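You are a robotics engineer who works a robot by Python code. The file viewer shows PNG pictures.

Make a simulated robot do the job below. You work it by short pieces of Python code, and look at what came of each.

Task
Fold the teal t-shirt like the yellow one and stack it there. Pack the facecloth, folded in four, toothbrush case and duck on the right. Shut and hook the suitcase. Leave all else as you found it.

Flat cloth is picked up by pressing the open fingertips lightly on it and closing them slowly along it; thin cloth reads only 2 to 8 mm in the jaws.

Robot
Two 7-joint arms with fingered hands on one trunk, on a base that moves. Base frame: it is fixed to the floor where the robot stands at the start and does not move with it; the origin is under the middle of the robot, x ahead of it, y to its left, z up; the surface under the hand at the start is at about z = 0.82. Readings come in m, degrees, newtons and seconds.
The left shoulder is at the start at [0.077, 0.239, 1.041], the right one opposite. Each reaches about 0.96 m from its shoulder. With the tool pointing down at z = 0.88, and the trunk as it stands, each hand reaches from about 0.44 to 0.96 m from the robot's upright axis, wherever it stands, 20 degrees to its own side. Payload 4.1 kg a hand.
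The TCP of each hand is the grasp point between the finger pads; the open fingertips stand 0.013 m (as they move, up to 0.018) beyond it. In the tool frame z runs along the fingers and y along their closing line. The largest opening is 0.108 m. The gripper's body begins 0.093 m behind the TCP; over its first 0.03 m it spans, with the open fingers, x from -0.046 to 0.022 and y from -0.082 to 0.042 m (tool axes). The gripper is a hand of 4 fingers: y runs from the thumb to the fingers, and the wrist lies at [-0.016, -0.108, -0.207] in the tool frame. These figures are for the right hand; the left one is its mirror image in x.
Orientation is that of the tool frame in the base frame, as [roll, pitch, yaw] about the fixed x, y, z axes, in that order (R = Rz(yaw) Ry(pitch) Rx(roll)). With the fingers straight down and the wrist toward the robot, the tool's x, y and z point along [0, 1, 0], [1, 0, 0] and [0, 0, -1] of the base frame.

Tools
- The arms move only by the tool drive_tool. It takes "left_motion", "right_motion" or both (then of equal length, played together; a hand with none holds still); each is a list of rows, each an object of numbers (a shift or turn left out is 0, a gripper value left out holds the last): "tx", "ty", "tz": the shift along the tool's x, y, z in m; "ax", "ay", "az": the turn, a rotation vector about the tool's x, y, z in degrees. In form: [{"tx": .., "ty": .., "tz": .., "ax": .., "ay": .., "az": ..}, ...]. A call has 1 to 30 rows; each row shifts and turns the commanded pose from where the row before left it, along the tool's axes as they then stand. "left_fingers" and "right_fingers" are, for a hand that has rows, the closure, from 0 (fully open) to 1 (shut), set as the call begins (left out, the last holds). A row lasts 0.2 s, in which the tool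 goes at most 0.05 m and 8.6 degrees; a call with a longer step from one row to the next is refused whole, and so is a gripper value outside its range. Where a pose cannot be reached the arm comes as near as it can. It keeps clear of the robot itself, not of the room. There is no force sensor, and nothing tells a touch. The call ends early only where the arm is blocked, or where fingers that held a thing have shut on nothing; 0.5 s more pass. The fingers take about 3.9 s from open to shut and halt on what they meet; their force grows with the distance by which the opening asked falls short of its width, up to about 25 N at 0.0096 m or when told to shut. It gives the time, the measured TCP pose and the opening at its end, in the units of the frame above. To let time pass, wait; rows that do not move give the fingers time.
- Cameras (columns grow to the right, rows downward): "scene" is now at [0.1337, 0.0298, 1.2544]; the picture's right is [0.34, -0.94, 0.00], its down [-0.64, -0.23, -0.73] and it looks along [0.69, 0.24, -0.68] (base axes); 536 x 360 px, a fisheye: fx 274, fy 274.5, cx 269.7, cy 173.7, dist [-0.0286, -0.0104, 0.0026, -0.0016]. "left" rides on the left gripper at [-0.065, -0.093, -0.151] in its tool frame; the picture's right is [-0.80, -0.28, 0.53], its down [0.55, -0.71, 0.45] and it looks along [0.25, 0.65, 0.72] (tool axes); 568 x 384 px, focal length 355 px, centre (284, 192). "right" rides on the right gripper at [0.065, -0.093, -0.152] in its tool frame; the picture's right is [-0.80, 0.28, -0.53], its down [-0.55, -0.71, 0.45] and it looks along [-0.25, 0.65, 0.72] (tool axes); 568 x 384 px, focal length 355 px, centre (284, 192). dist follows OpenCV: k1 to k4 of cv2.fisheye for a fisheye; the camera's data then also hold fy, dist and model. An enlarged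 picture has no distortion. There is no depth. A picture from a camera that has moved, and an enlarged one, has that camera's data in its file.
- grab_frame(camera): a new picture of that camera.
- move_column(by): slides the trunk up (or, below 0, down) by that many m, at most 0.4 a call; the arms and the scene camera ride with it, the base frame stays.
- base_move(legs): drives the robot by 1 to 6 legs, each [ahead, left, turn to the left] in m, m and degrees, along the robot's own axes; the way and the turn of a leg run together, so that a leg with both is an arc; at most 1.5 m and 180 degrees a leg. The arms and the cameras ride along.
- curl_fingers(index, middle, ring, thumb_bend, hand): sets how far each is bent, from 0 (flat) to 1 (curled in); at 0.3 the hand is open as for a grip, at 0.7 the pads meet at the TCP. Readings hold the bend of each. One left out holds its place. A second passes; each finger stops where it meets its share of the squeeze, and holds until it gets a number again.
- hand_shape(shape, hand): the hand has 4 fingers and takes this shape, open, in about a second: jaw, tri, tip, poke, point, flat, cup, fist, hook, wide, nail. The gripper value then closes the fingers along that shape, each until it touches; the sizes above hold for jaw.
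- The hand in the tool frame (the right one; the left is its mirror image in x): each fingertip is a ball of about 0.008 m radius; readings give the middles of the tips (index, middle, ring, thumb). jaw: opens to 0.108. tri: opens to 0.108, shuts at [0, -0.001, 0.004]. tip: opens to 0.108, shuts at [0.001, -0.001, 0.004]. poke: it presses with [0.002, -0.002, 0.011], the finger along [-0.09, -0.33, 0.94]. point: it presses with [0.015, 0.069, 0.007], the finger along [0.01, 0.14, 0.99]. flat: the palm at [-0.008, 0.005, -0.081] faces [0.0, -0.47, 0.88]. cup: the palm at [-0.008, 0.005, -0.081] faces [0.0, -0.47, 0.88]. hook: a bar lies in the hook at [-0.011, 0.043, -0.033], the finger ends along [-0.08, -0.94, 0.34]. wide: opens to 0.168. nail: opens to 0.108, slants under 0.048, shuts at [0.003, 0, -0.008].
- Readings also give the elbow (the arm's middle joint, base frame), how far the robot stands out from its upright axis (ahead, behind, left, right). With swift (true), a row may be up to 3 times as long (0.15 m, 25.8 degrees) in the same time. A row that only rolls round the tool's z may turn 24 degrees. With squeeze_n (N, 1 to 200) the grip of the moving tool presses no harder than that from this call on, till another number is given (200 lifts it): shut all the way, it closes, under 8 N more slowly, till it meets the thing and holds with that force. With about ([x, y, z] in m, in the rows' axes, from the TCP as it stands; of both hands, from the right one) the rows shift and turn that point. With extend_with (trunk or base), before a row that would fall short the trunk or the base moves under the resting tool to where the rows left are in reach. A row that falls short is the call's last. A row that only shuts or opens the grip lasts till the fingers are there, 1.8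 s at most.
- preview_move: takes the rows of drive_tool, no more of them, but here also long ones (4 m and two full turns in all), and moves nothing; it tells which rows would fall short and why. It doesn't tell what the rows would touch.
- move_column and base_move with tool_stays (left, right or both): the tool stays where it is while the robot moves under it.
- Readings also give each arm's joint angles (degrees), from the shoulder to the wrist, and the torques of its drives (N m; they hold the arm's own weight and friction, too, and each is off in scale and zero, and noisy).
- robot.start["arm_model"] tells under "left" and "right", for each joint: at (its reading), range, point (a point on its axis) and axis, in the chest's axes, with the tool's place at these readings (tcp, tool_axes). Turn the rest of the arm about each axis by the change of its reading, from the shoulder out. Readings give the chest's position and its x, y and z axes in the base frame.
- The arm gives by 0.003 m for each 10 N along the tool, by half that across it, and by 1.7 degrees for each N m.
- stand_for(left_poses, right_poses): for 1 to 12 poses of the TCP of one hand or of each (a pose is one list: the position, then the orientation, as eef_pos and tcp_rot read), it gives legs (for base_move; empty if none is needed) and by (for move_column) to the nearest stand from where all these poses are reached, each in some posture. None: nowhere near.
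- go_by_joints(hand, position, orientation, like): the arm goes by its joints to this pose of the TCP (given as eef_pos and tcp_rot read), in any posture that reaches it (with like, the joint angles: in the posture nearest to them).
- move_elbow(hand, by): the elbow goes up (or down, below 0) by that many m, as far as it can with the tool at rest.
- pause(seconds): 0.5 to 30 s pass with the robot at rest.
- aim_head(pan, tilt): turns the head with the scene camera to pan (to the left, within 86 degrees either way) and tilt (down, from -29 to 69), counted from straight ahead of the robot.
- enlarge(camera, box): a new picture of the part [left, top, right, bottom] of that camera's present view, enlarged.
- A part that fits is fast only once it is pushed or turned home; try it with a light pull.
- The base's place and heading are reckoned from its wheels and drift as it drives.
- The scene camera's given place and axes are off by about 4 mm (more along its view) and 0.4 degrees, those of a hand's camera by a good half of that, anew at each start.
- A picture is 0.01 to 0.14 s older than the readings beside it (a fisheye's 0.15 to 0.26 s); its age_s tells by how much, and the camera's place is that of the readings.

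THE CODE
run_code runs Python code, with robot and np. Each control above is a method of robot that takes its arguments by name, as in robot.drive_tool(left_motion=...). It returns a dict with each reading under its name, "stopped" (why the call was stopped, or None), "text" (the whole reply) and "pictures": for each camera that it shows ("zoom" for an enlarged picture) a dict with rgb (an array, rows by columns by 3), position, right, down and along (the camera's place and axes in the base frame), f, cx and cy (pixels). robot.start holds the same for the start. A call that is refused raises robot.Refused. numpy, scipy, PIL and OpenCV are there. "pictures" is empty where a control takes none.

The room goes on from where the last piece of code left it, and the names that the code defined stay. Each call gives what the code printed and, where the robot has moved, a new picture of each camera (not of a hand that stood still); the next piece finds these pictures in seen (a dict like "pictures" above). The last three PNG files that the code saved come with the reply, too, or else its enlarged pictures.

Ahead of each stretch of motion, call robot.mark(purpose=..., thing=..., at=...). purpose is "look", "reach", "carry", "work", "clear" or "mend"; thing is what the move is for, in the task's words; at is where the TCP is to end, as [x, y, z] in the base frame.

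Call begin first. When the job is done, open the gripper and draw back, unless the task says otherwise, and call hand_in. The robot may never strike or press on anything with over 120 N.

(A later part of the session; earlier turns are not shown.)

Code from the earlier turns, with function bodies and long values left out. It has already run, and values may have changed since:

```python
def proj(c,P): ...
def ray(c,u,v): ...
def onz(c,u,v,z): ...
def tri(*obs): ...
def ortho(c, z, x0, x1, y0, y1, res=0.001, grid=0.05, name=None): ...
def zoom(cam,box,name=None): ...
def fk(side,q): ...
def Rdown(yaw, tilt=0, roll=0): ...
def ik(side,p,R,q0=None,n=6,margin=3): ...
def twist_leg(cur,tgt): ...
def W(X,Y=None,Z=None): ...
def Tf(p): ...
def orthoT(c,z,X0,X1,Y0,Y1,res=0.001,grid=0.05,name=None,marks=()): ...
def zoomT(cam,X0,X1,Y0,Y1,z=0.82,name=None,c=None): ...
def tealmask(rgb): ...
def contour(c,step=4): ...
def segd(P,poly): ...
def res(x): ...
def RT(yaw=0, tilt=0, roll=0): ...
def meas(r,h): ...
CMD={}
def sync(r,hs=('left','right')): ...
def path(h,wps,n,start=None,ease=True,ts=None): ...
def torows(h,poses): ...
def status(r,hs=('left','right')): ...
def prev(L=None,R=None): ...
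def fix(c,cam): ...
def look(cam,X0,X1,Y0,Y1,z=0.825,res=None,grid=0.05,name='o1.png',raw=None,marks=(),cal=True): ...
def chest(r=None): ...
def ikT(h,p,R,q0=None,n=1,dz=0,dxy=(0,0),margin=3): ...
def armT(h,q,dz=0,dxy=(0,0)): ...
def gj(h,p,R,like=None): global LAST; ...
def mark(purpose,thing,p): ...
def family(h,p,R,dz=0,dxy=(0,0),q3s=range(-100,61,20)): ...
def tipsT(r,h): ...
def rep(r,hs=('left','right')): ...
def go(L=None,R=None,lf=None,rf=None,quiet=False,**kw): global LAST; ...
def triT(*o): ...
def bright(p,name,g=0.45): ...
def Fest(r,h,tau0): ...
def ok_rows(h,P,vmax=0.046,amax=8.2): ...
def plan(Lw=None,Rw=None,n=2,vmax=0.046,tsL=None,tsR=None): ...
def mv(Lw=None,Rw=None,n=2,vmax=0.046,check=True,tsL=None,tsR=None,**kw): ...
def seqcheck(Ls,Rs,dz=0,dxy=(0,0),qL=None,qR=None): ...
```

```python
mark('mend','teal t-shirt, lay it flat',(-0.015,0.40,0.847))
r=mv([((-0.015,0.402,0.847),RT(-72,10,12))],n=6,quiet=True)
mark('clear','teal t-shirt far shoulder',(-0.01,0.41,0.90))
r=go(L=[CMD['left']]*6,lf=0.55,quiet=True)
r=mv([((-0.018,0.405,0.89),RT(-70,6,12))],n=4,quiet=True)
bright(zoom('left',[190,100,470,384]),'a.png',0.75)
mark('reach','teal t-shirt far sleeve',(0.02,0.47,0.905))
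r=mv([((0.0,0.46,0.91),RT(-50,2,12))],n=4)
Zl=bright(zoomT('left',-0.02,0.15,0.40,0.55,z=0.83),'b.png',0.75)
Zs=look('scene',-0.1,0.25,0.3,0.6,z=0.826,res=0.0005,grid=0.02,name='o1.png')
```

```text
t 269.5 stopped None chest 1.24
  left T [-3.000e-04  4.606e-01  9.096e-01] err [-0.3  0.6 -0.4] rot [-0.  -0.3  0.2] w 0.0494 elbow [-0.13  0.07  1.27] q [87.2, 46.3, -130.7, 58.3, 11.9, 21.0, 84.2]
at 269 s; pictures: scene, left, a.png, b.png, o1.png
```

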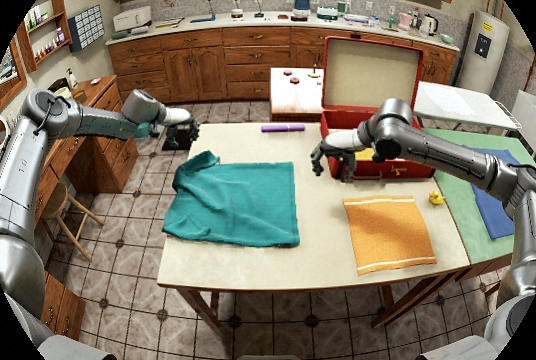

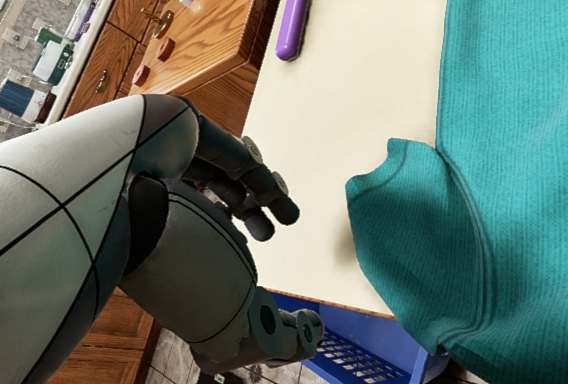

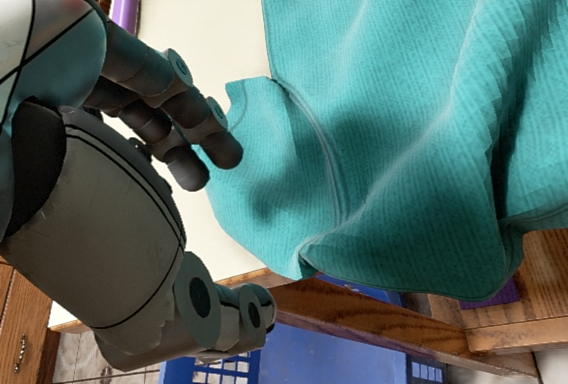

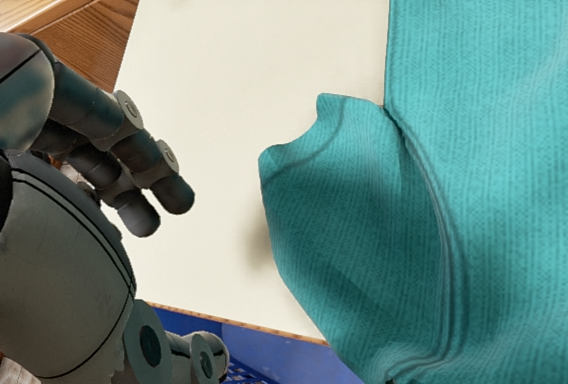

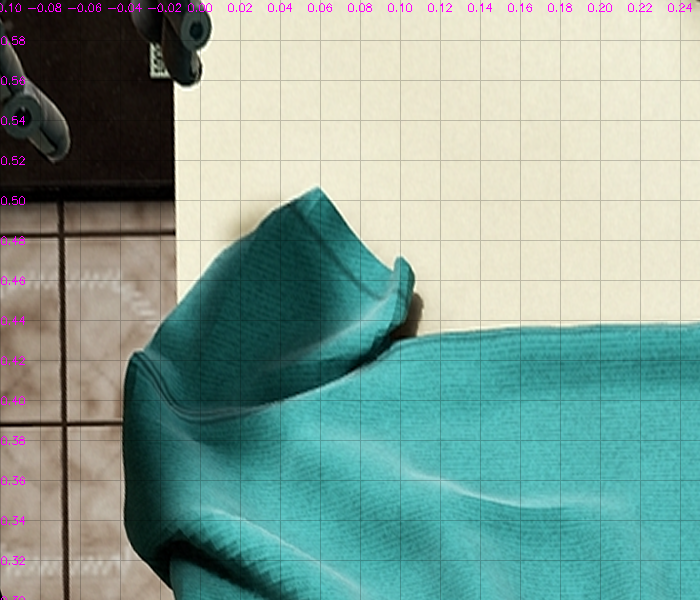

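```python
Zs=look('scene',-0.1,0.42,0.06,0.50,z=0.828,res=0.0006,grid=0.02,name='o1.png')
Zs1=fix(zoomT('scene',-0.04,0.14,0.12,0.27,z=0.835,name='a.png'),'scene')
Zs2=fix(zoomT('scene',0.24,0.39,0.08,0.2,z=0.83,name='b.png'),'scene')
```

```text
at 269 s; pictures: o1.png, a.png, b.png
```

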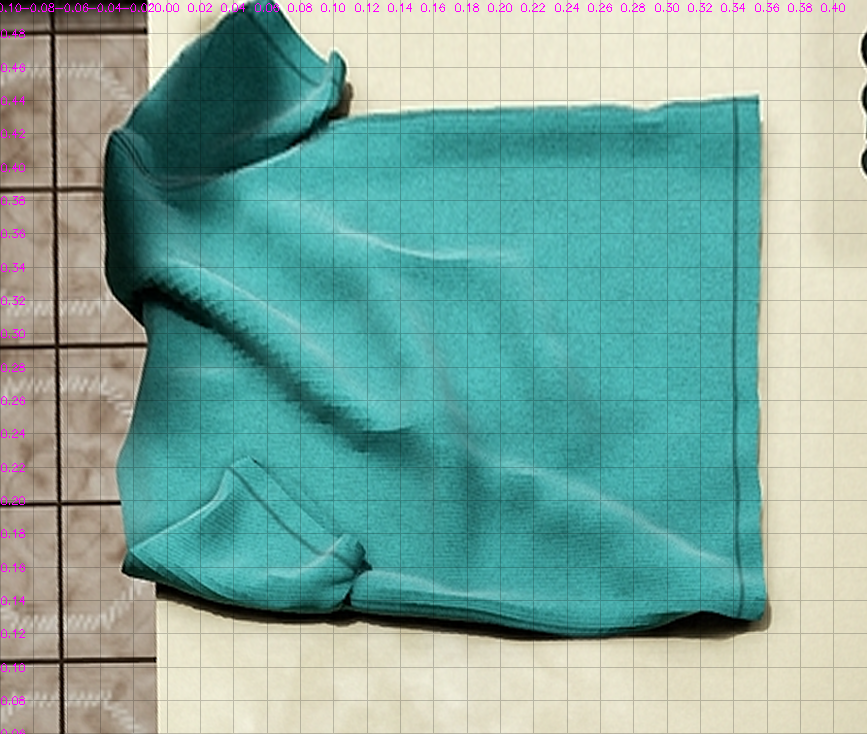

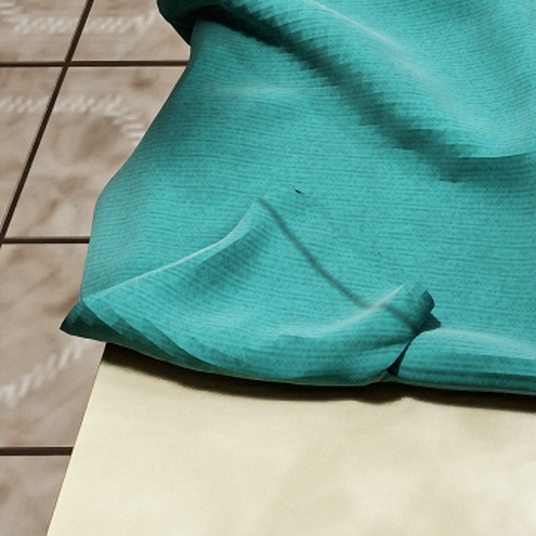

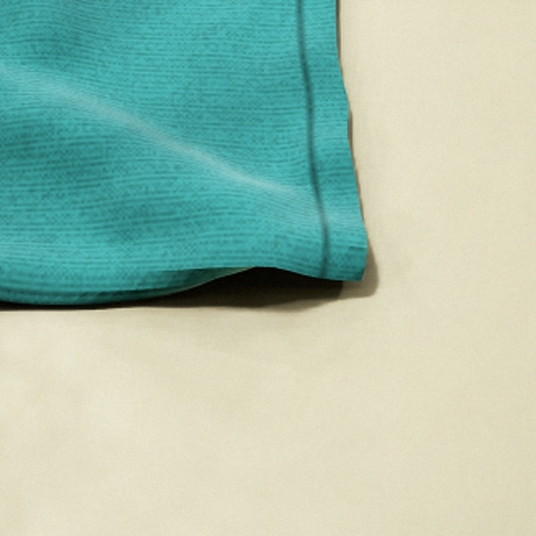

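```python
mark('reach','teal t-shirt near hem corner',(0.325,0.148,0.837))
RR=RT(18,2)
r=mv([((0.02,0.30,0.94),RT(-45,0,5))],[((0.335,0.14,0.885),RR),((0.328,0.131,0.8365),RR)],rf=0.62,quiet=True); rep(r,['right']); print(tipsT(r,'right').round(3))
bright(zoom('right',[170,150,400,370]),'a.png',0.75)
R=path('right',[((0.323,0.146,0.837),RR)],8,ease=False); R+=[R[-1]]*2
r=go(R=R,rf=1.0,squeeze_n=12,quiet=True); rep(r,['right'])
bright(zoom('right',[170,150,400,370]),'b.png',0.75);
```

```text
right z 0.8361 err [-1.2  0.6 -0.4] tips [0.0094, 0.0279, 0.0038] [-0.0022, -0.0287, 0.0026] tipz [0.8334 0.8324] w 0.0416 tq [13.12, 4.95, 9.0, 6.87, -1.51, 0.39, 0.07]
[[0.309 0.155 0.833]
 [0.326 0.161 0.833]
 [0.355 0.13  0.896]
 [0.338 0.105 0.832]]
right z 0.8372 err [-0.7  0.2  0.2] tips [0.0093, -0.0002, 0.0042] [-0.0002, -0.0121, 0.0049] tipz [0.833  0.8318] w 0.0 tq [13.07, 4.41, 8.24, 6.64, -1.47, 0.35, 0.06]
at 275 s; pictures: scene, right, left, a.png, b.png
```

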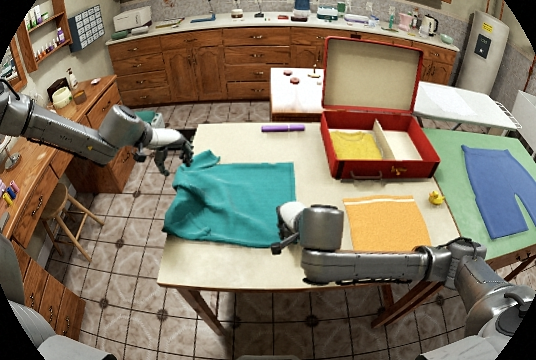

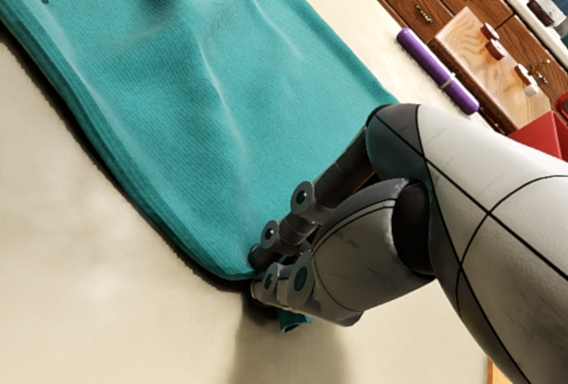

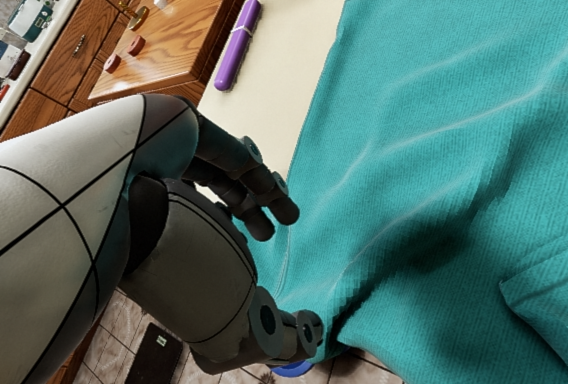

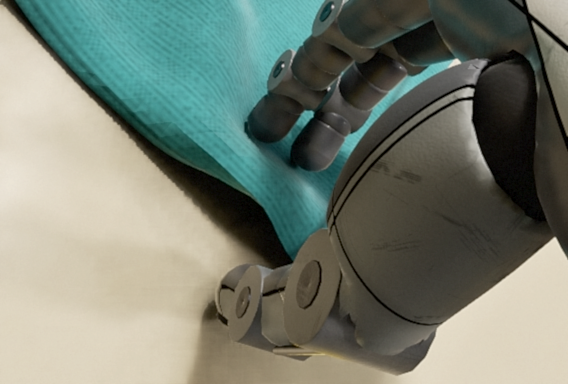

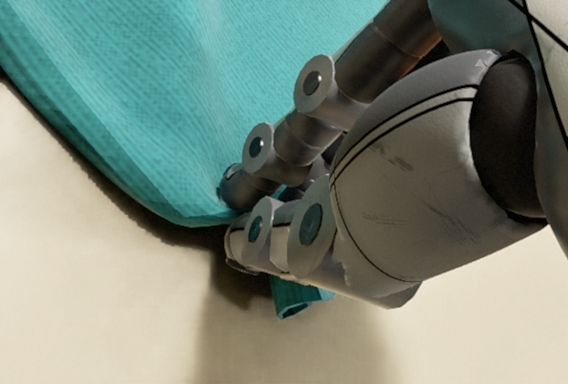

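```python
mark('mend','teal t-shirt, collar back onto the table',(0.405,0.112,0.848))
r=mv(Rw=[((0.335,0.141,0.847),RR),((0.405,0.112,0.848),RT(28,2))],n=9,quiet=True); rep(r,['right'])
Zs=look('scene',-0.08,0.5,0.03,0.55,z=0.828,res=0.0007,grid=0.05,name='o1.png')
```

```text
right z 0.8477 err [-0.8  0.7 -0.3] tips [0.0093, -0.0002, 0.0042] [0.0001, -0.0117, 0.0039] tipz [0.8435 0.8434] w 0.0 tq [11.57, 9.12, 9.46, 6.96, -1.35, 0.39, 0.08]
at 277 s; pictures: scene, right, o1.png
```

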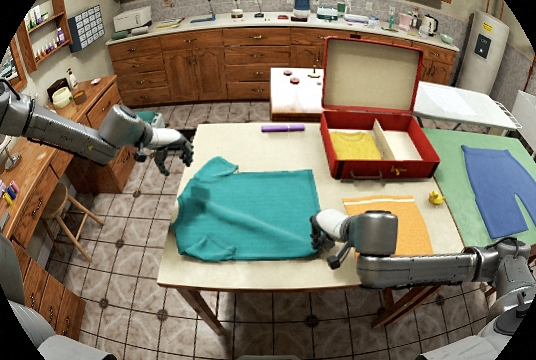

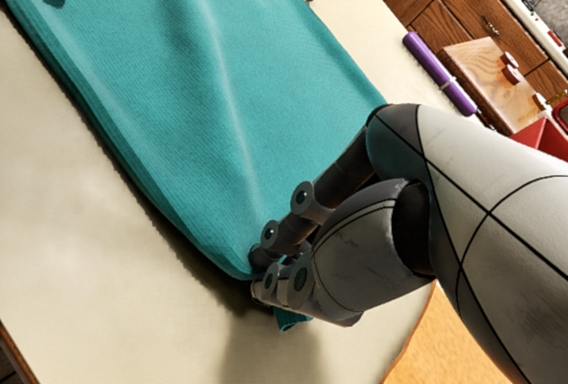

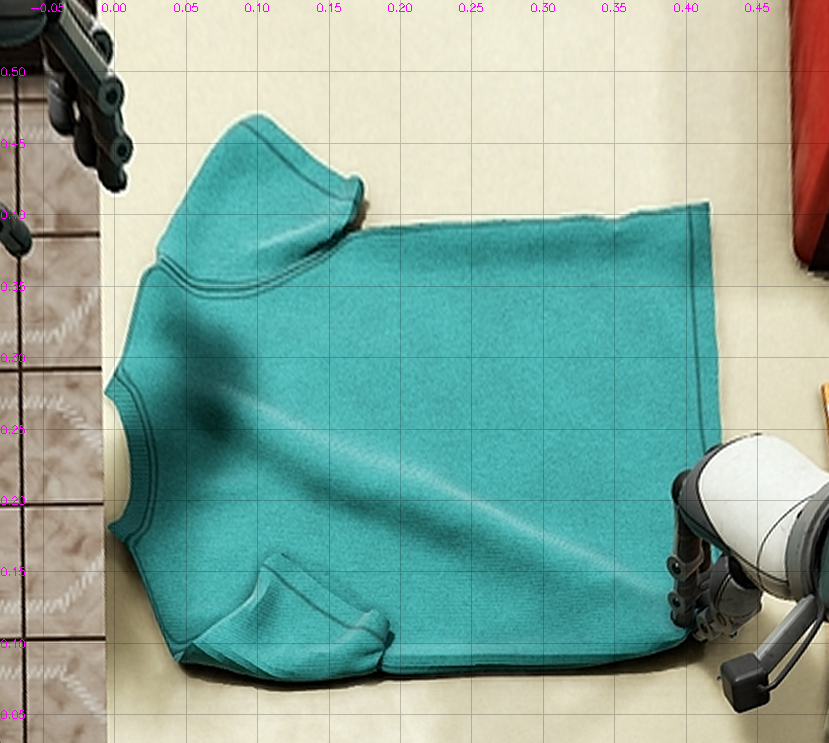

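```python
Zs1=fix(zoomT('scene',0.03,0.2,0.06,0.19,z=0.835,name='a.png'),'scene')
mark('reach','teal t-shirt near sleeve',(0.10,0.135,0.885))
r=mv([((0.095,0.14,0.885),RT(-85,3,0))],lf=0.6)
Zl=bright(zoomT('left',0.04,0.19,0.06,0.18,z=0.835),'b.png',0.75)
```

```text
t 279.2 stopped None chest 1.24
  left T [0.0945 0.1393 0.8843] err [-0.5 -0.7 -0.7] rot [ 0.1 -0.1  0.2] w 0.0432 elbow [-0.23 -0.01  1.31] q [87.9, 65.8, -128.8, 110.2, -9.1, 15.8, 71.8]
at 279 s; pictures: scene, left, a.png, b.png
```

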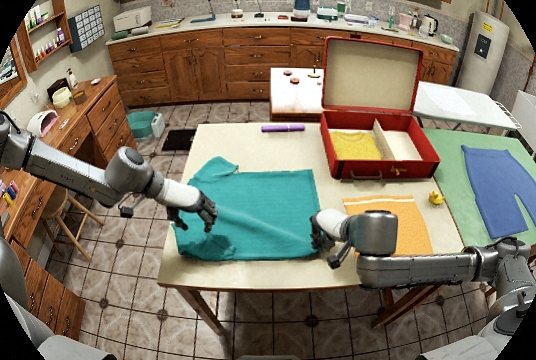

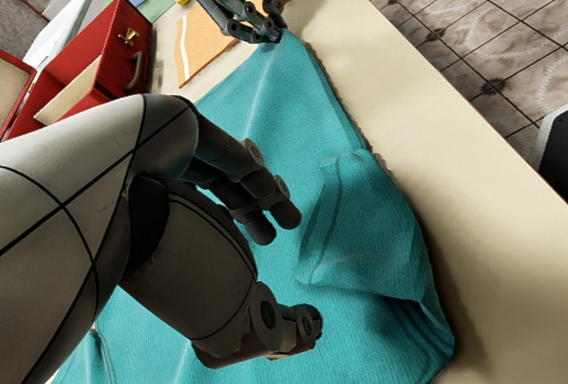

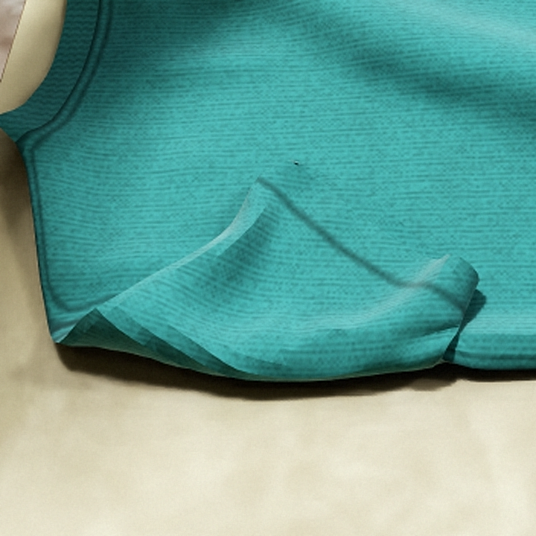

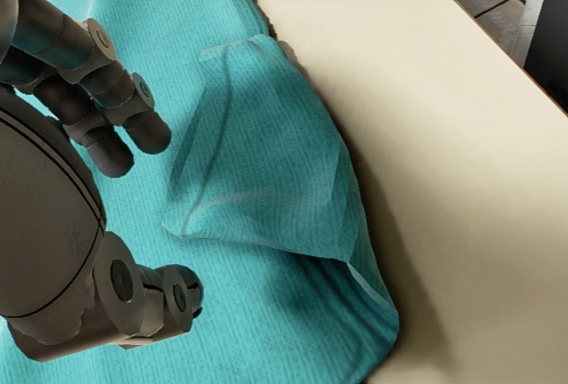

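```python
print(triT((Zl,183,236),(Zs1,260,179)),triT((Zl,255,243),(Zs1,222,238)),triT((Zl,348,261),(Zs1,97,308)),triT((Zl,200,55),(Zs1,447,256)),triT((Zl,166,226),(Zs1,295,162)))
```

```text
(array([0.1061, 0.1536, 0.8314]), [0.0011, 0.0011]) (array([0.0938, 0.1288, 0.8246]), [0.0021, 0.0021]) (array([0.0627, 0.0912, 0.8474]), [0.001, 0.001]) (array([0.1834, 0.1137, 0.8452]), [0.001, 0.001]) (array([0.117 , 0.1632, 0.8272]), [0.0005, 0.0005])
at 279 s; pictures: none, as the robot has not moved
```

```python
mark('reach','teal t-shirt near sleeve',(0.118,0.137,0.8385))
RL=RT(-87,1,0)
r=mv([((0.104,0.136,0.8385),RL)],n=5,quiet=True); rep(r,['left']); print(tipsT(r,'left').round(4))
L=path('left',[((0.120,0.137,0.8385),RL)],8,ease=False); L+=[L[-1]]*2
r=go(L=L,lf=1.0,squeeze_n=12,quiet=True); rep(r,['left'])
bright(zoom('left',[190,130,440,384]),'a.png',0.75)
mark('work','teal t-shirt: fold near side in',(0.112,0.16,0.875))
r=mv([((0.114,0.155,0.875),RL)],[((0.403,0.122,0.868),RT(24,-2))],n=5,quiet=True); rep(r)
bright(zoom('left',[190,130,440,384]),'b.png',0.75); zoomT('scene',0.0,0.48,0.03,0.45,z=0.84,name='c.png');
```

```text
left z 0.8383 err [-0.5  0.2 -0.2] tips [-0.0073, 0.0291, 0.0043] [0.0024, -0.0303, 0.0031] tipz [0.8346 0.8346] w 0.0432 tq [13.77, 7.65, 4.98, 0.46, 0.03, 0.25, -0.01]
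[[0.133  0.1305 0.8346]
 [0.132  0.1475 0.8354]
 [0.1322 0.166  0.8382]
 [0.0732 0.137  0.8346]]
left z 0.8395 err [-0.5  0.   1. ] tips [-0.0101, 0.0016, 0.0039] [0.0, -0.0125, 0.0042] tipz [0.8357 0.835 ] w 0.0 tq [12.28, 6.17, 4.2, 1.69, 0.07, 1.17, 0.16]
left z 0.8752 err [-0.7 -0.   0.2] tips [-0.0099, 0.002, 0.0041] [-0.0013, -0.0111, 0.0038] tipz [0.8712 0.8712] w 0.0 tq [14.38, 5.73, 4.93, -0.17, 0.13, 0.21, 0.0]
right z 0.8686 err [-0.2  0.1  0.6] tips [0.0093, -0.0002, 0.0042] [0.0001, -0.0117, 0.0039] tipz [0.8644 0.8651] w 0.0 tq [12.92, 7.71, 8.74, 5.11, -1.57, 0.39, -0.11]
at 285 s; pictures: scene, right, left, a.png, b.png, c.png
```

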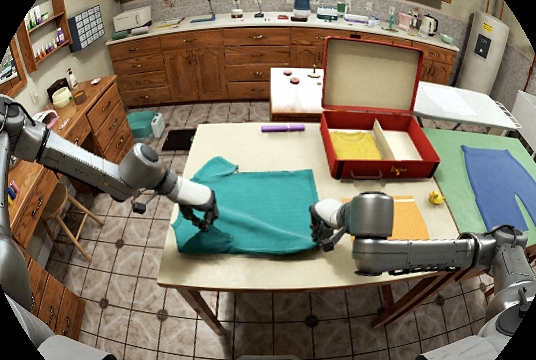

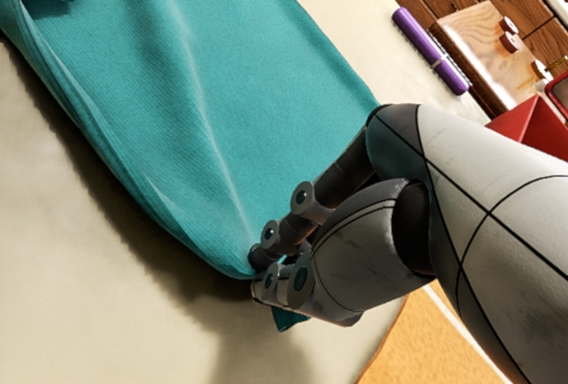

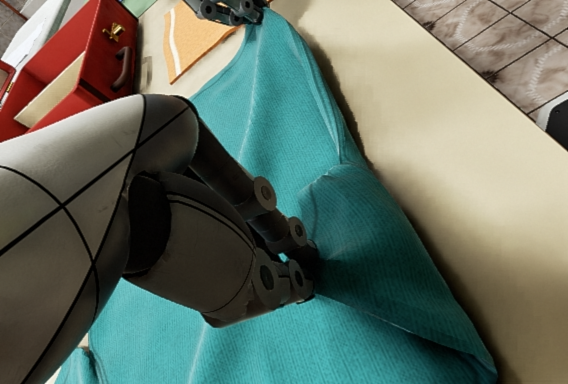

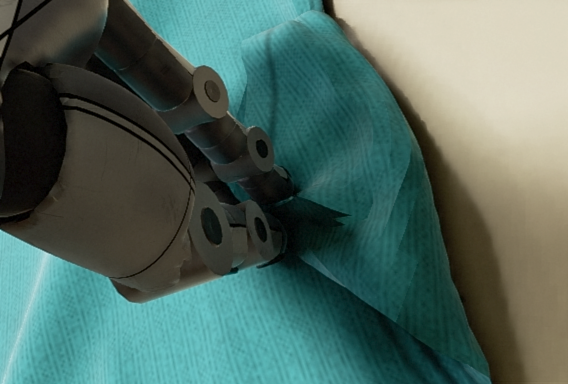

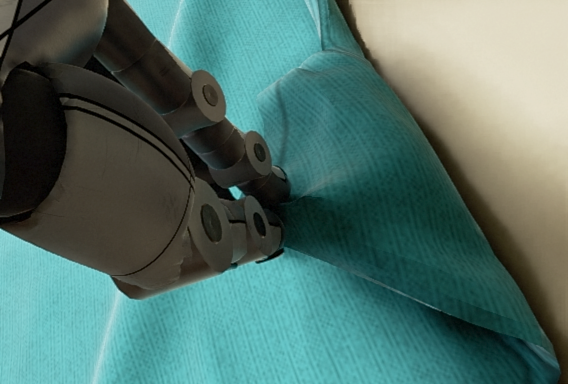

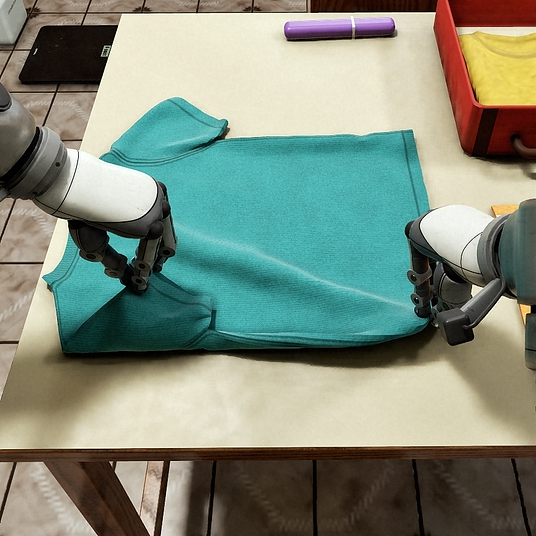

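```python
mark('work','teal t-shirt: fold near side in',(0.40,0.20,0.86))
r=mv([((0.108,0.21,0.885),RT(-85,0,-6)),((0.103,0.258,0.865),RT(-85,0,-14))],[((0.402,0.16,0.878),RT(18,-12)),((0.40,0.198,0.862),RT(12,-26))],n=9)
Zs=look('scene',-0.08,0.5,0.03,0.55,z=0.828,res=0.0007,grid=0.05,name='o1.png',raw='a.png')
```

```text
t 288.0 stopped None chest 1.24
  left T [0.1022 0.2579 0.8639] err [-0.8 -0.1 -1.1] rot [ 0.  -0.   0.1] w 0.0 elbow [-0.13  0.07  1.26] q [85.7, 46.5, -128.1, 71.1, -3.1, 48.2, 82.8]
  right T [0.3995 0.1982 0.8621] err [-0.5  0.2  0.1] rot [-0.2 -0.3 -0.1] w 0.0 elbow [0.71 0.02 1.09] q [52.1, 43.9, -64.0, 113.0, 55.0, -86.2, 63.2]
at 288 s; pictures: scene, right, left, a.png, o1.png
```

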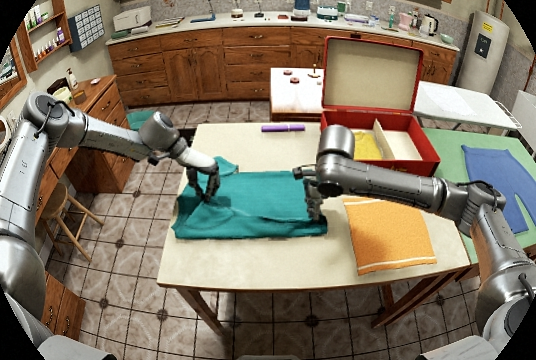

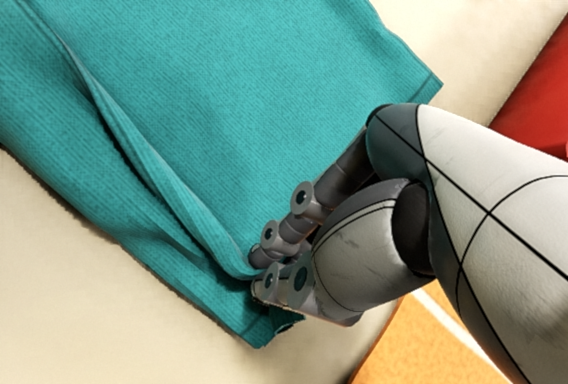

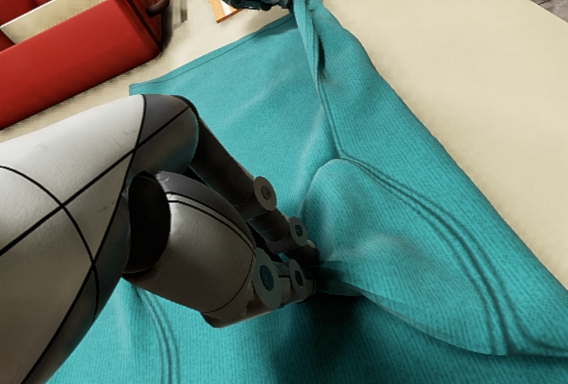

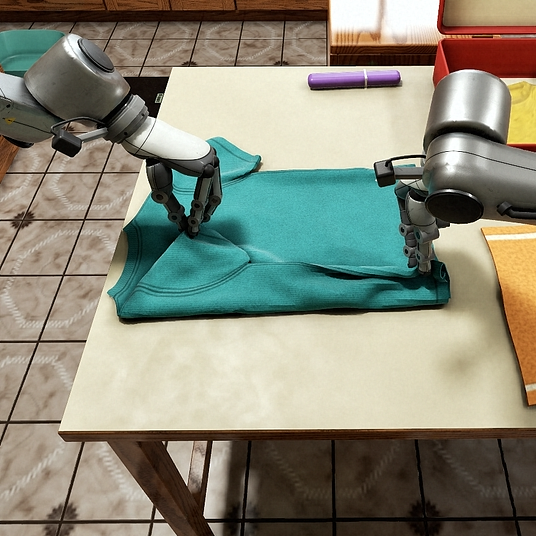

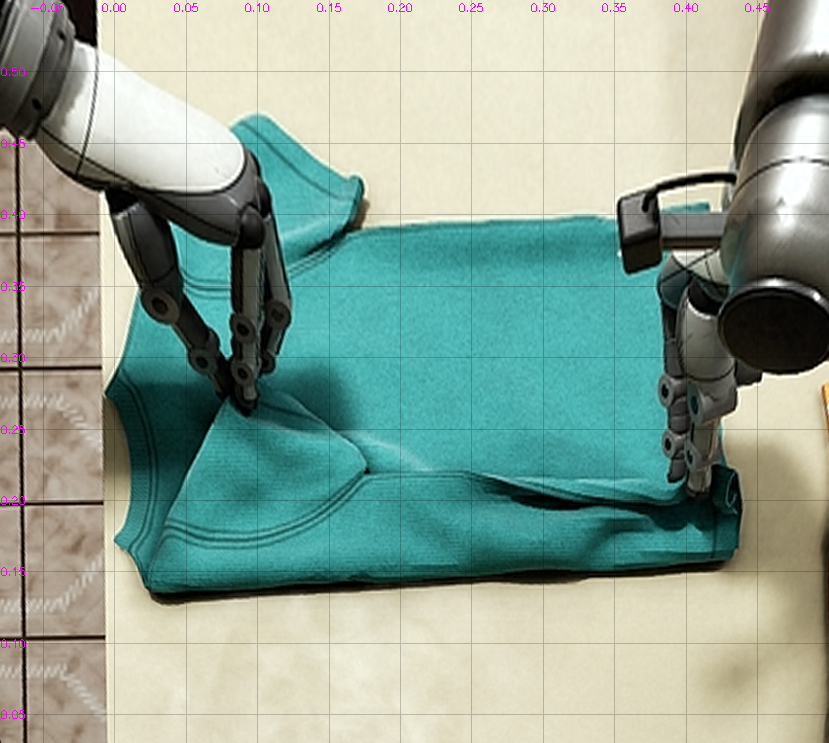

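```python
mark('work','teal t-shirt: fold near side in',(0.40,0.203,0.85))
r=mv([((0.103,0.266,0.848),RT(-85,0,-16))],[((0.40,0.203,0.85),RT(12,-28))],n=3,quiet=True,check=False)
mark('clear','teal t-shirt near flap',(0.40,0.25,0.91))
r=go([CMD['left']]*4,path('right',[((0.40,0.212,0.853),RT(12,-28))],4),lf=0.66,rf=0.66,quiet=True)
r=mv([((0.10,0.285,0.875),RT(-85,0,-12)),((0.085,0.33,0.915),RT(-78,2,0))],[((0.40,0.235,0.872),RT(12,-24)),((0.41,0.27,0.92),RT(15,-10))],n=8,lf=0.58,rf=0.58,quiet=True)
Zs=look('scene',-0.08,0.5,0.03,0.55,z=0.828,res=0.0007,grid=0.05,name='o1.png',raw='a.png')
```

```text
at 293 s; pictures: scene, right, left, a.png, o1.png
```

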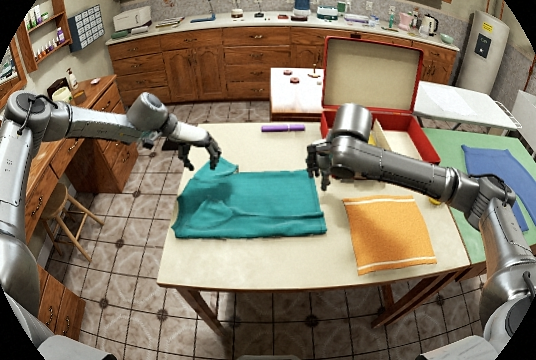

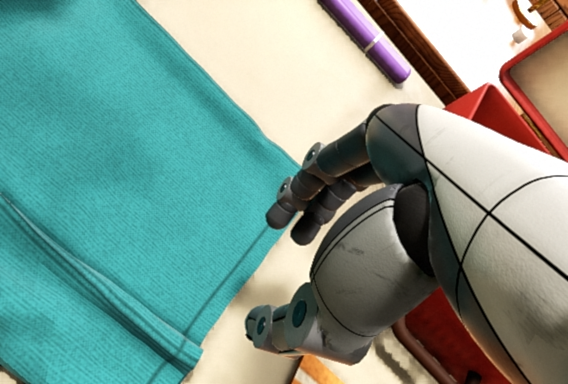

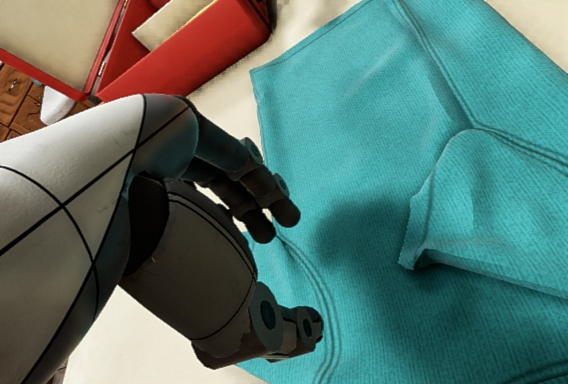

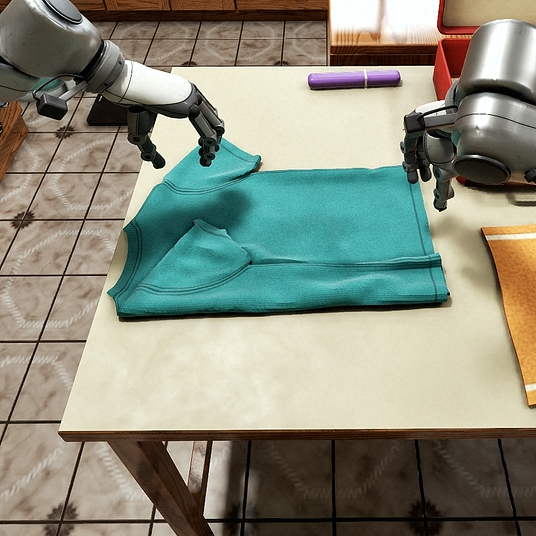

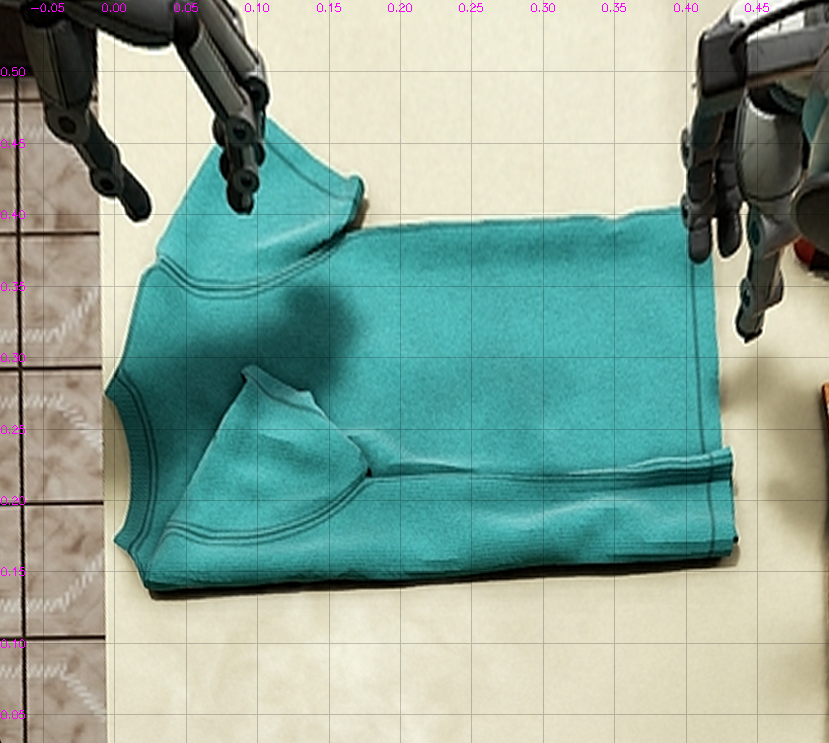

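```python
Zs1=fix(zoomT('scene',0.02,0.19,0.36,0.49,z=0.83,name='a.png'),'scene')
mark('reach','teal t-shirt far sleeve',(0.085,0.44,0.885))
r=mv([((0.08,0.435,0.887),RT(-80,2,8))],[((0.385,0.37,0.90),RT(5,-3))],n=6,lf=0.58,rf=0.62)
Zl=bright(zoomT('left',0.02,0.18,0.37,0.49,z=0.83),'b.png',0.75)
Zr=bright(zoomT('right',0.02,0.18,0.37,0.49,z=0.83),'c.png',0.75)
```

```text
t 294.5 stopped None chest 1.24
  left T [0.0793 0.4358 0.8856] err [-0.7  0.8 -1.4] rot [-0.2 -0.2  0.1] w 0.0456 elbow [-0.08  0.08  1.2 ] q [79.0, 36.4, -119.3, 37.3, -1.2, 51.0, 73.4]
  right T [0.3846 0.3702 0.9003] err [-0.4  0.2  0.3] rot [ 0.3 -0.1  0. ] w 0.041 elbow [0.66 0.04 1.1 ] q [56.7, 37.0, -61.9, 93.4, 36.9, -72.7, 62.8]
at 294 s; pictures: scene, right, left, a.png, b.png, c.png
```

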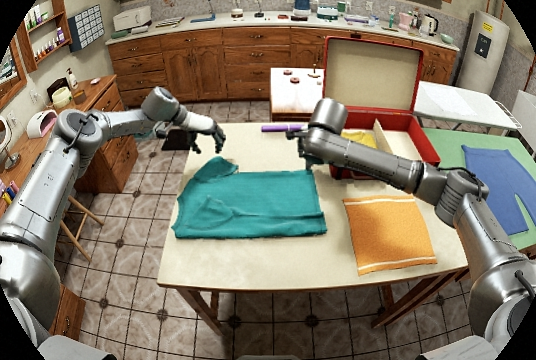

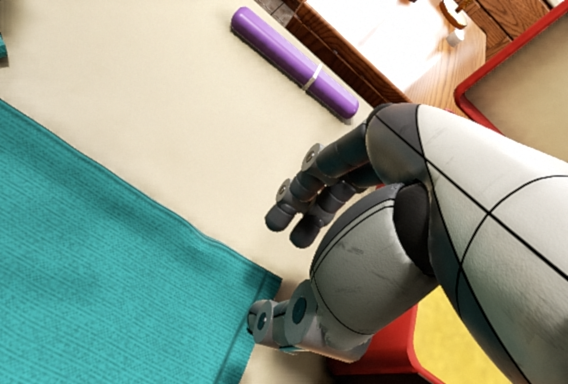

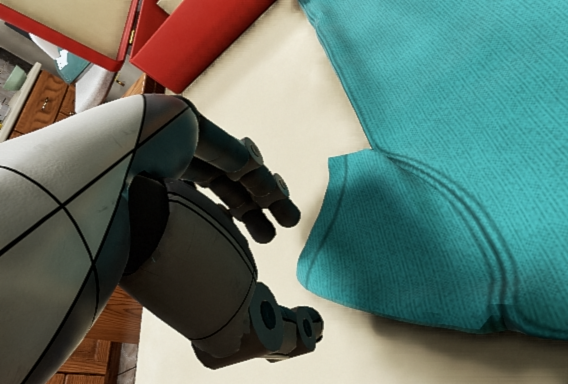

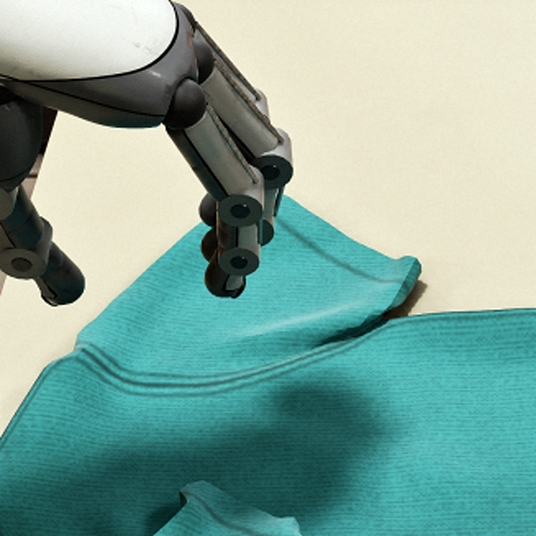

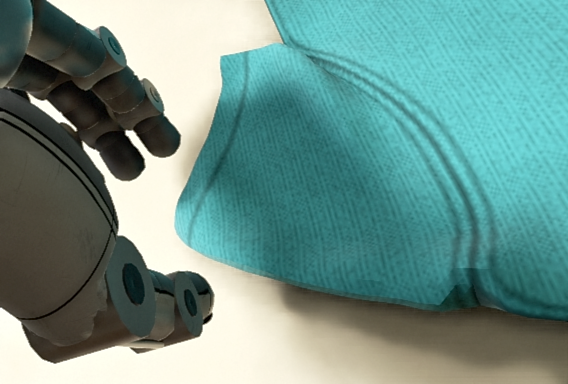

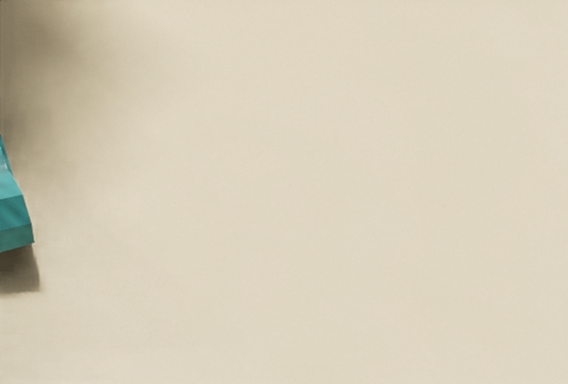

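```python
def obs(c,X,Y,z): 
    u,v=proj(c,W(X,Y,z)); return (c,u,v)
print(triT((Zl,190,240),obs(Zs,0.088,0.466,0.828)), triT((Zl,221,57),(Zs1,417,259)), triT((Zl,470,308),(Zs1,78,348)))
orthoT(Zl,0.832,0.02,0.18,0.36,0.50,res=0.00025,grid=0.01,name='o1.png');
```

```text
(array([0.0895, 0.4617, 0.8325]), [0.0005, 0.0005]) (array([0.1742, 0.4195, 0.8347]), [0.0012, 0.0012]) (array([0.0315, 0.3662, 0.8295]), [0.0008, 0.0008])
at 294 s; pictures: o1.png
```

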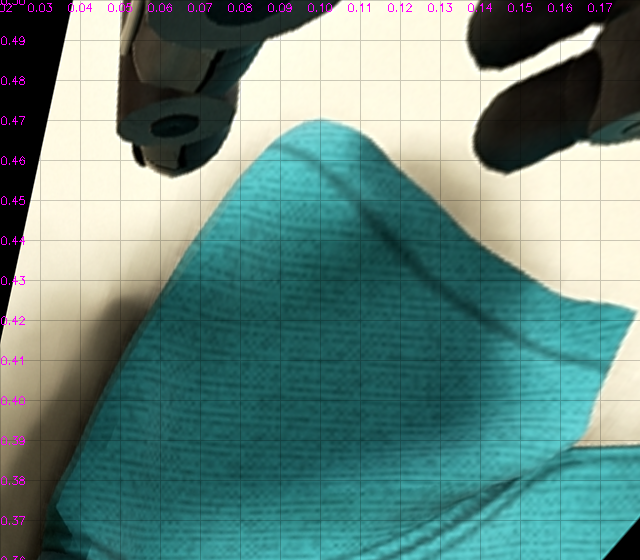

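```python
mark('reach','teal t-shirt far sleeve',(0.098,0.438,0.8365))
RL=RT(-84,2,4)
r=mv([((0.082,0.437,0.8365),RL)],n=5,quiet=True); rep(r,['left']); print(tipsT(r,'left').round(4))
L=path('left',[((0.097,0.438,0.837),RL)],8,ease=False); L+=[L[-1]]*2
r=go(L=L,lf=1.0,squeeze_n=12,quiet=True); rep(r,['left'])
bright(zoom('left',[190,130,440,384]),'a.png',0.75)
mark('work','teal t-shirt: fold far side in',(0.098,0.33,0.935))
r=mv([((0.098,0.42,0.868),RL),((0.098,0.33,0.935),RT(-84,2,14))],n=9,quiet=True); rep(r,['left'])
Zr=bright(zoomT('right',0.26,0.43,0.33,0.44,z=0.835),'b.png',0.75); Zs1=fix(zoomT('scene',0.0,0.48,0.1,0.47,z=0.84,name='c.png'),'scene')
```

```text
Traceback (most recent call last):
  File "code104", line 4, in <module>
    r=mv([((0.082,0.437,0.8365),RL)],n=5,quiet=True); rep(r,['left']); print(tipsT(r,'left').round(4))
  File "code85", line 17, in mv
    if 'every row' not in t: raise RuntimeError(t)
                             ^^^^^^^^^^^^^^^^^^^^^
RuntimeError: left hand would fall short: row 4, 5 (row 4: joint 3 at its end (1 is at the shoulder); short by 0.012 m and 1.0 degrees; the last pose is in reach with the trunk moved by -0.05 m; with extend_with the robot looks for a place from which the rows are in reach)
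left fingertips at the last pose, as now bent (base frame): [[0.619, 0.333, 0.833], [0.619, 0.35, 0.834], [0.62, 0.369, 0.838], [0.558, 0.343, 0.832]]
at 294 s; pictures: scene
```

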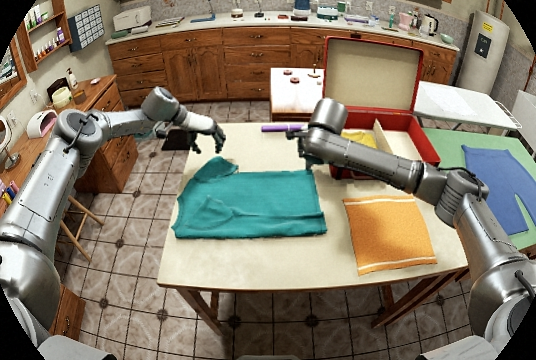

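```python
RL=RT(-74,3,10)
r=mv([((0.083,0.436,0.8375),RL)],n=5,quiet=True); rep(r,['left']); print(tipsT(r,'left').round(4))
L=path('left',[((0.098,0.440,0.838),RL)],8,ease=False); L+=[L[-1]]*2
r=go(L=L,lf=1.0,squeeze_n=12,quiet=True); rep(r,['left'])
bright(zoom('left',[190,130,440,384]),'a.png',0.75)
mark('work','teal t-shirt: fold far side in',(0.098,0.33,0.935))
r=mv([((0.098,0.42,0.868),RL),((0.098,0.33,0.935),RT(-80,2,18))],n=9,quiet=True); rep(r,['left'])
Zr=bright(zoomT('right',0.26,0.43,0.33,0.44,z=0.835),'b.png',0.75); Zs1=fix(zoomT('scene',0.0,0.48,0.1,0.47,z=0.84,name='c.png'),'scene')
```

```text
left z 0.8364 err [-0.7  0.4 -1.1] tips [-0.0083, 0.0295, 0.0041] [0.0031, -0.0307, 0.0024] tipz [0.8323 0.8331] w 0.0456 tq [19.05, 10.17, 3.89, -4.19, 0.72, 0.11, 0.02]
[[0.1129 0.4372 0.8323]
 [0.1085 0.4535 0.8351]
 [0.105  0.4711 0.8413]
 [0.0519 0.4316 0.8331]]
left z 0.8384 err [-0.8  0.5  0.4] tips [-0.0083, 0.0022, 0.004] [-0.0014, -0.009, 0.0048] tipz [0.8331 0.833 ] w 0.0 tq [19.2, 9.37, 3.73, -4.01, 0.68, 0.07, -0.03]
left z 0.935 err [-1.1 -1.3  0. ] tips [-0.0091, 0.0051, 0.0046] [-0.0021, -0.0049, 0.0039] tipz [0.928  0.9305] w 0.0 tq [15.76, 7.43, 6.53, -1.74, 0.38, -0.15, -0.03]
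at 302 s; pictures: scene, left, a.png, b.png, c.png
```

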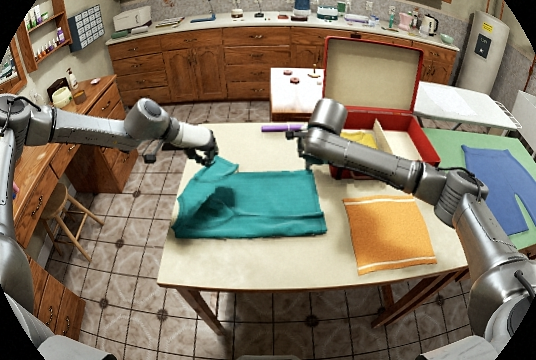

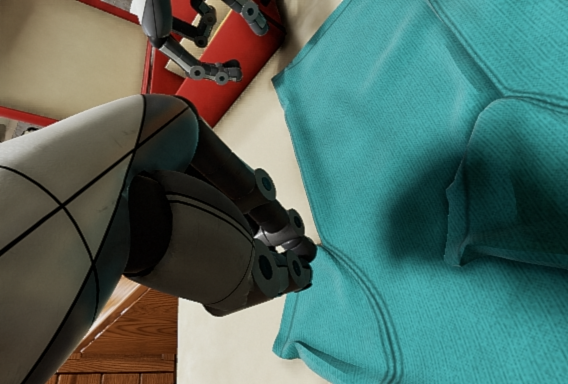

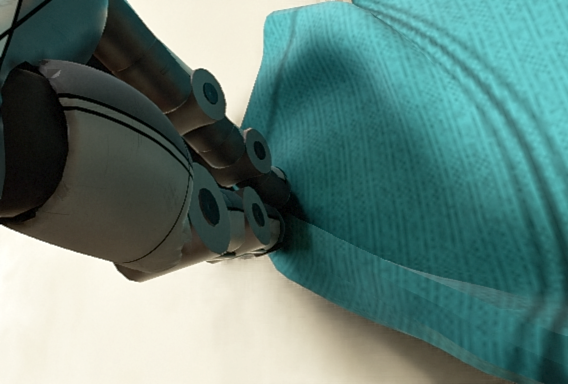

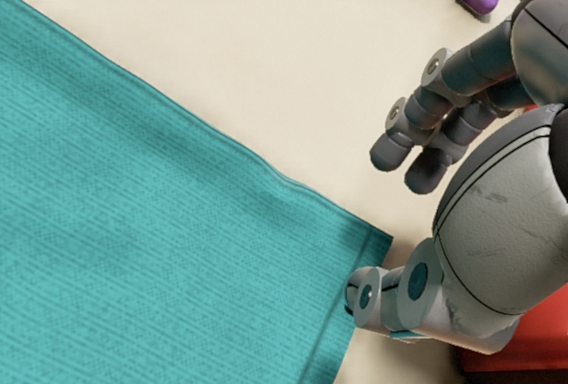

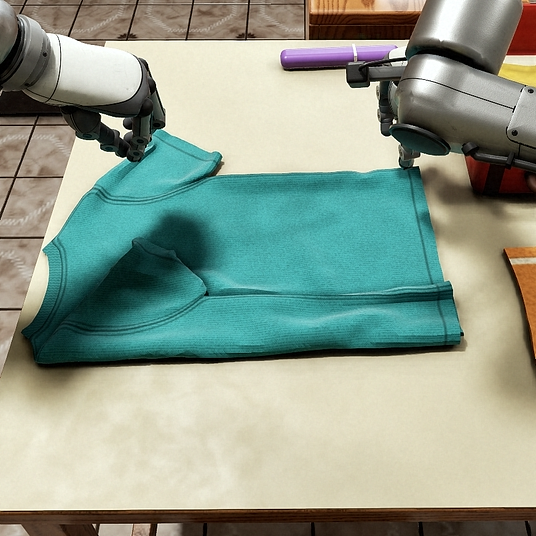

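```python
Zl=bright(zoom('left',[240,230,420,384]),'a.png',0.75)
mark('mend','teal t-shirt far sleeve',(0.085,0.44,0.89))
r=mv([((0.082,0.435,0.89),RT(-74,3,10))],n=8,lf=0.48,quiet=True)
Zl2=bright(zoomT('left',0.02,0.18,0.37,0.50,z=0.83),'b.png',0.75)
orthoT(Zl2,0.832,0.02,0.20,0.36,0.52,res=0.00025,grid=0.01,name='o1.png');
```

```text
at 306 s; pictures: scene, left, a.png, b.png, o1.png
```

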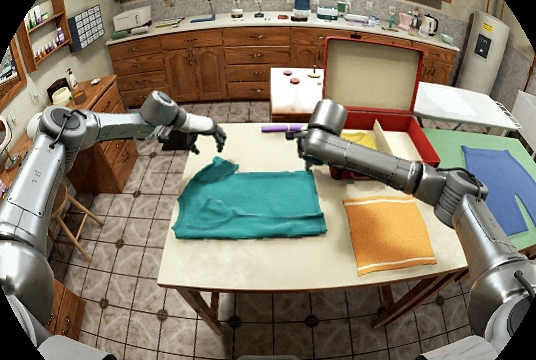

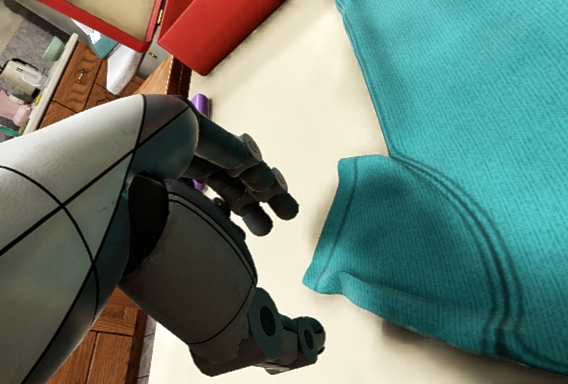

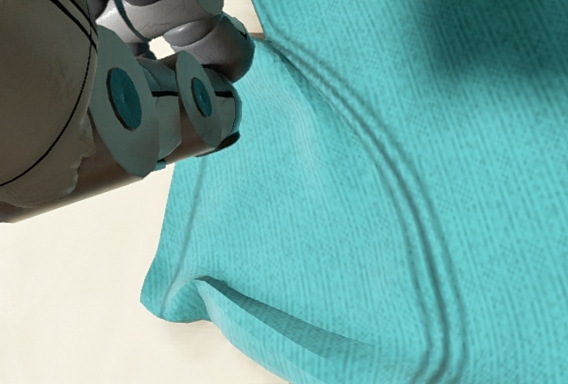

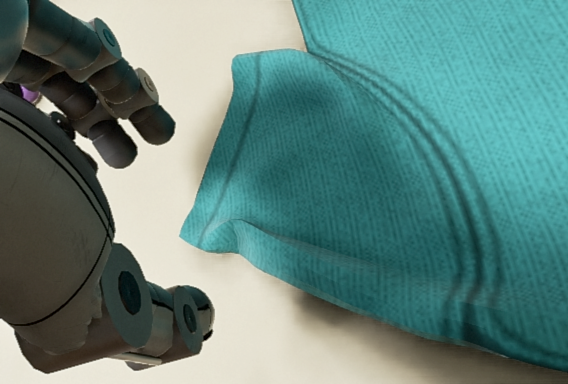

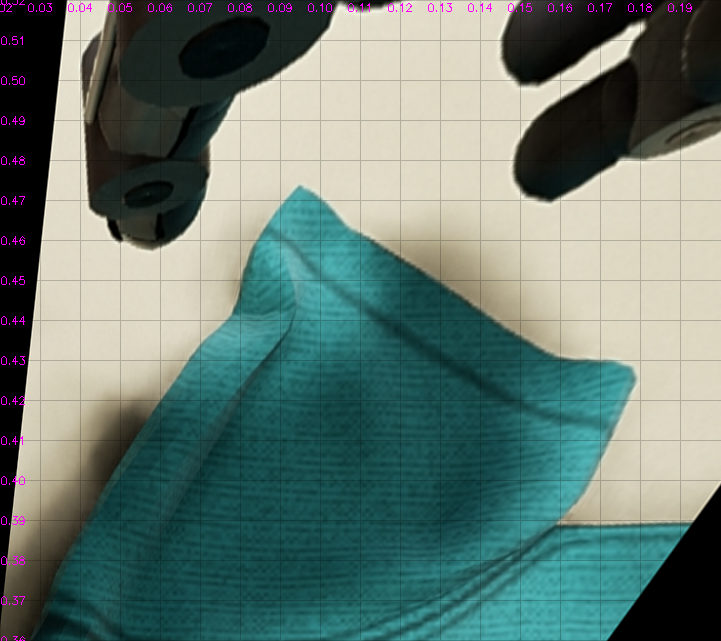

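```python
Zl3=bright(zoom('left',[295,255,375,320]),'a.png',0.8)
Zs3=fix(bright(zoomT('scene',0.06,0.11,0.42,0.47,z=0.828),'b.png',0.9),'scene')
```

```text
at 306 s; pictures: a.png, b.png
```

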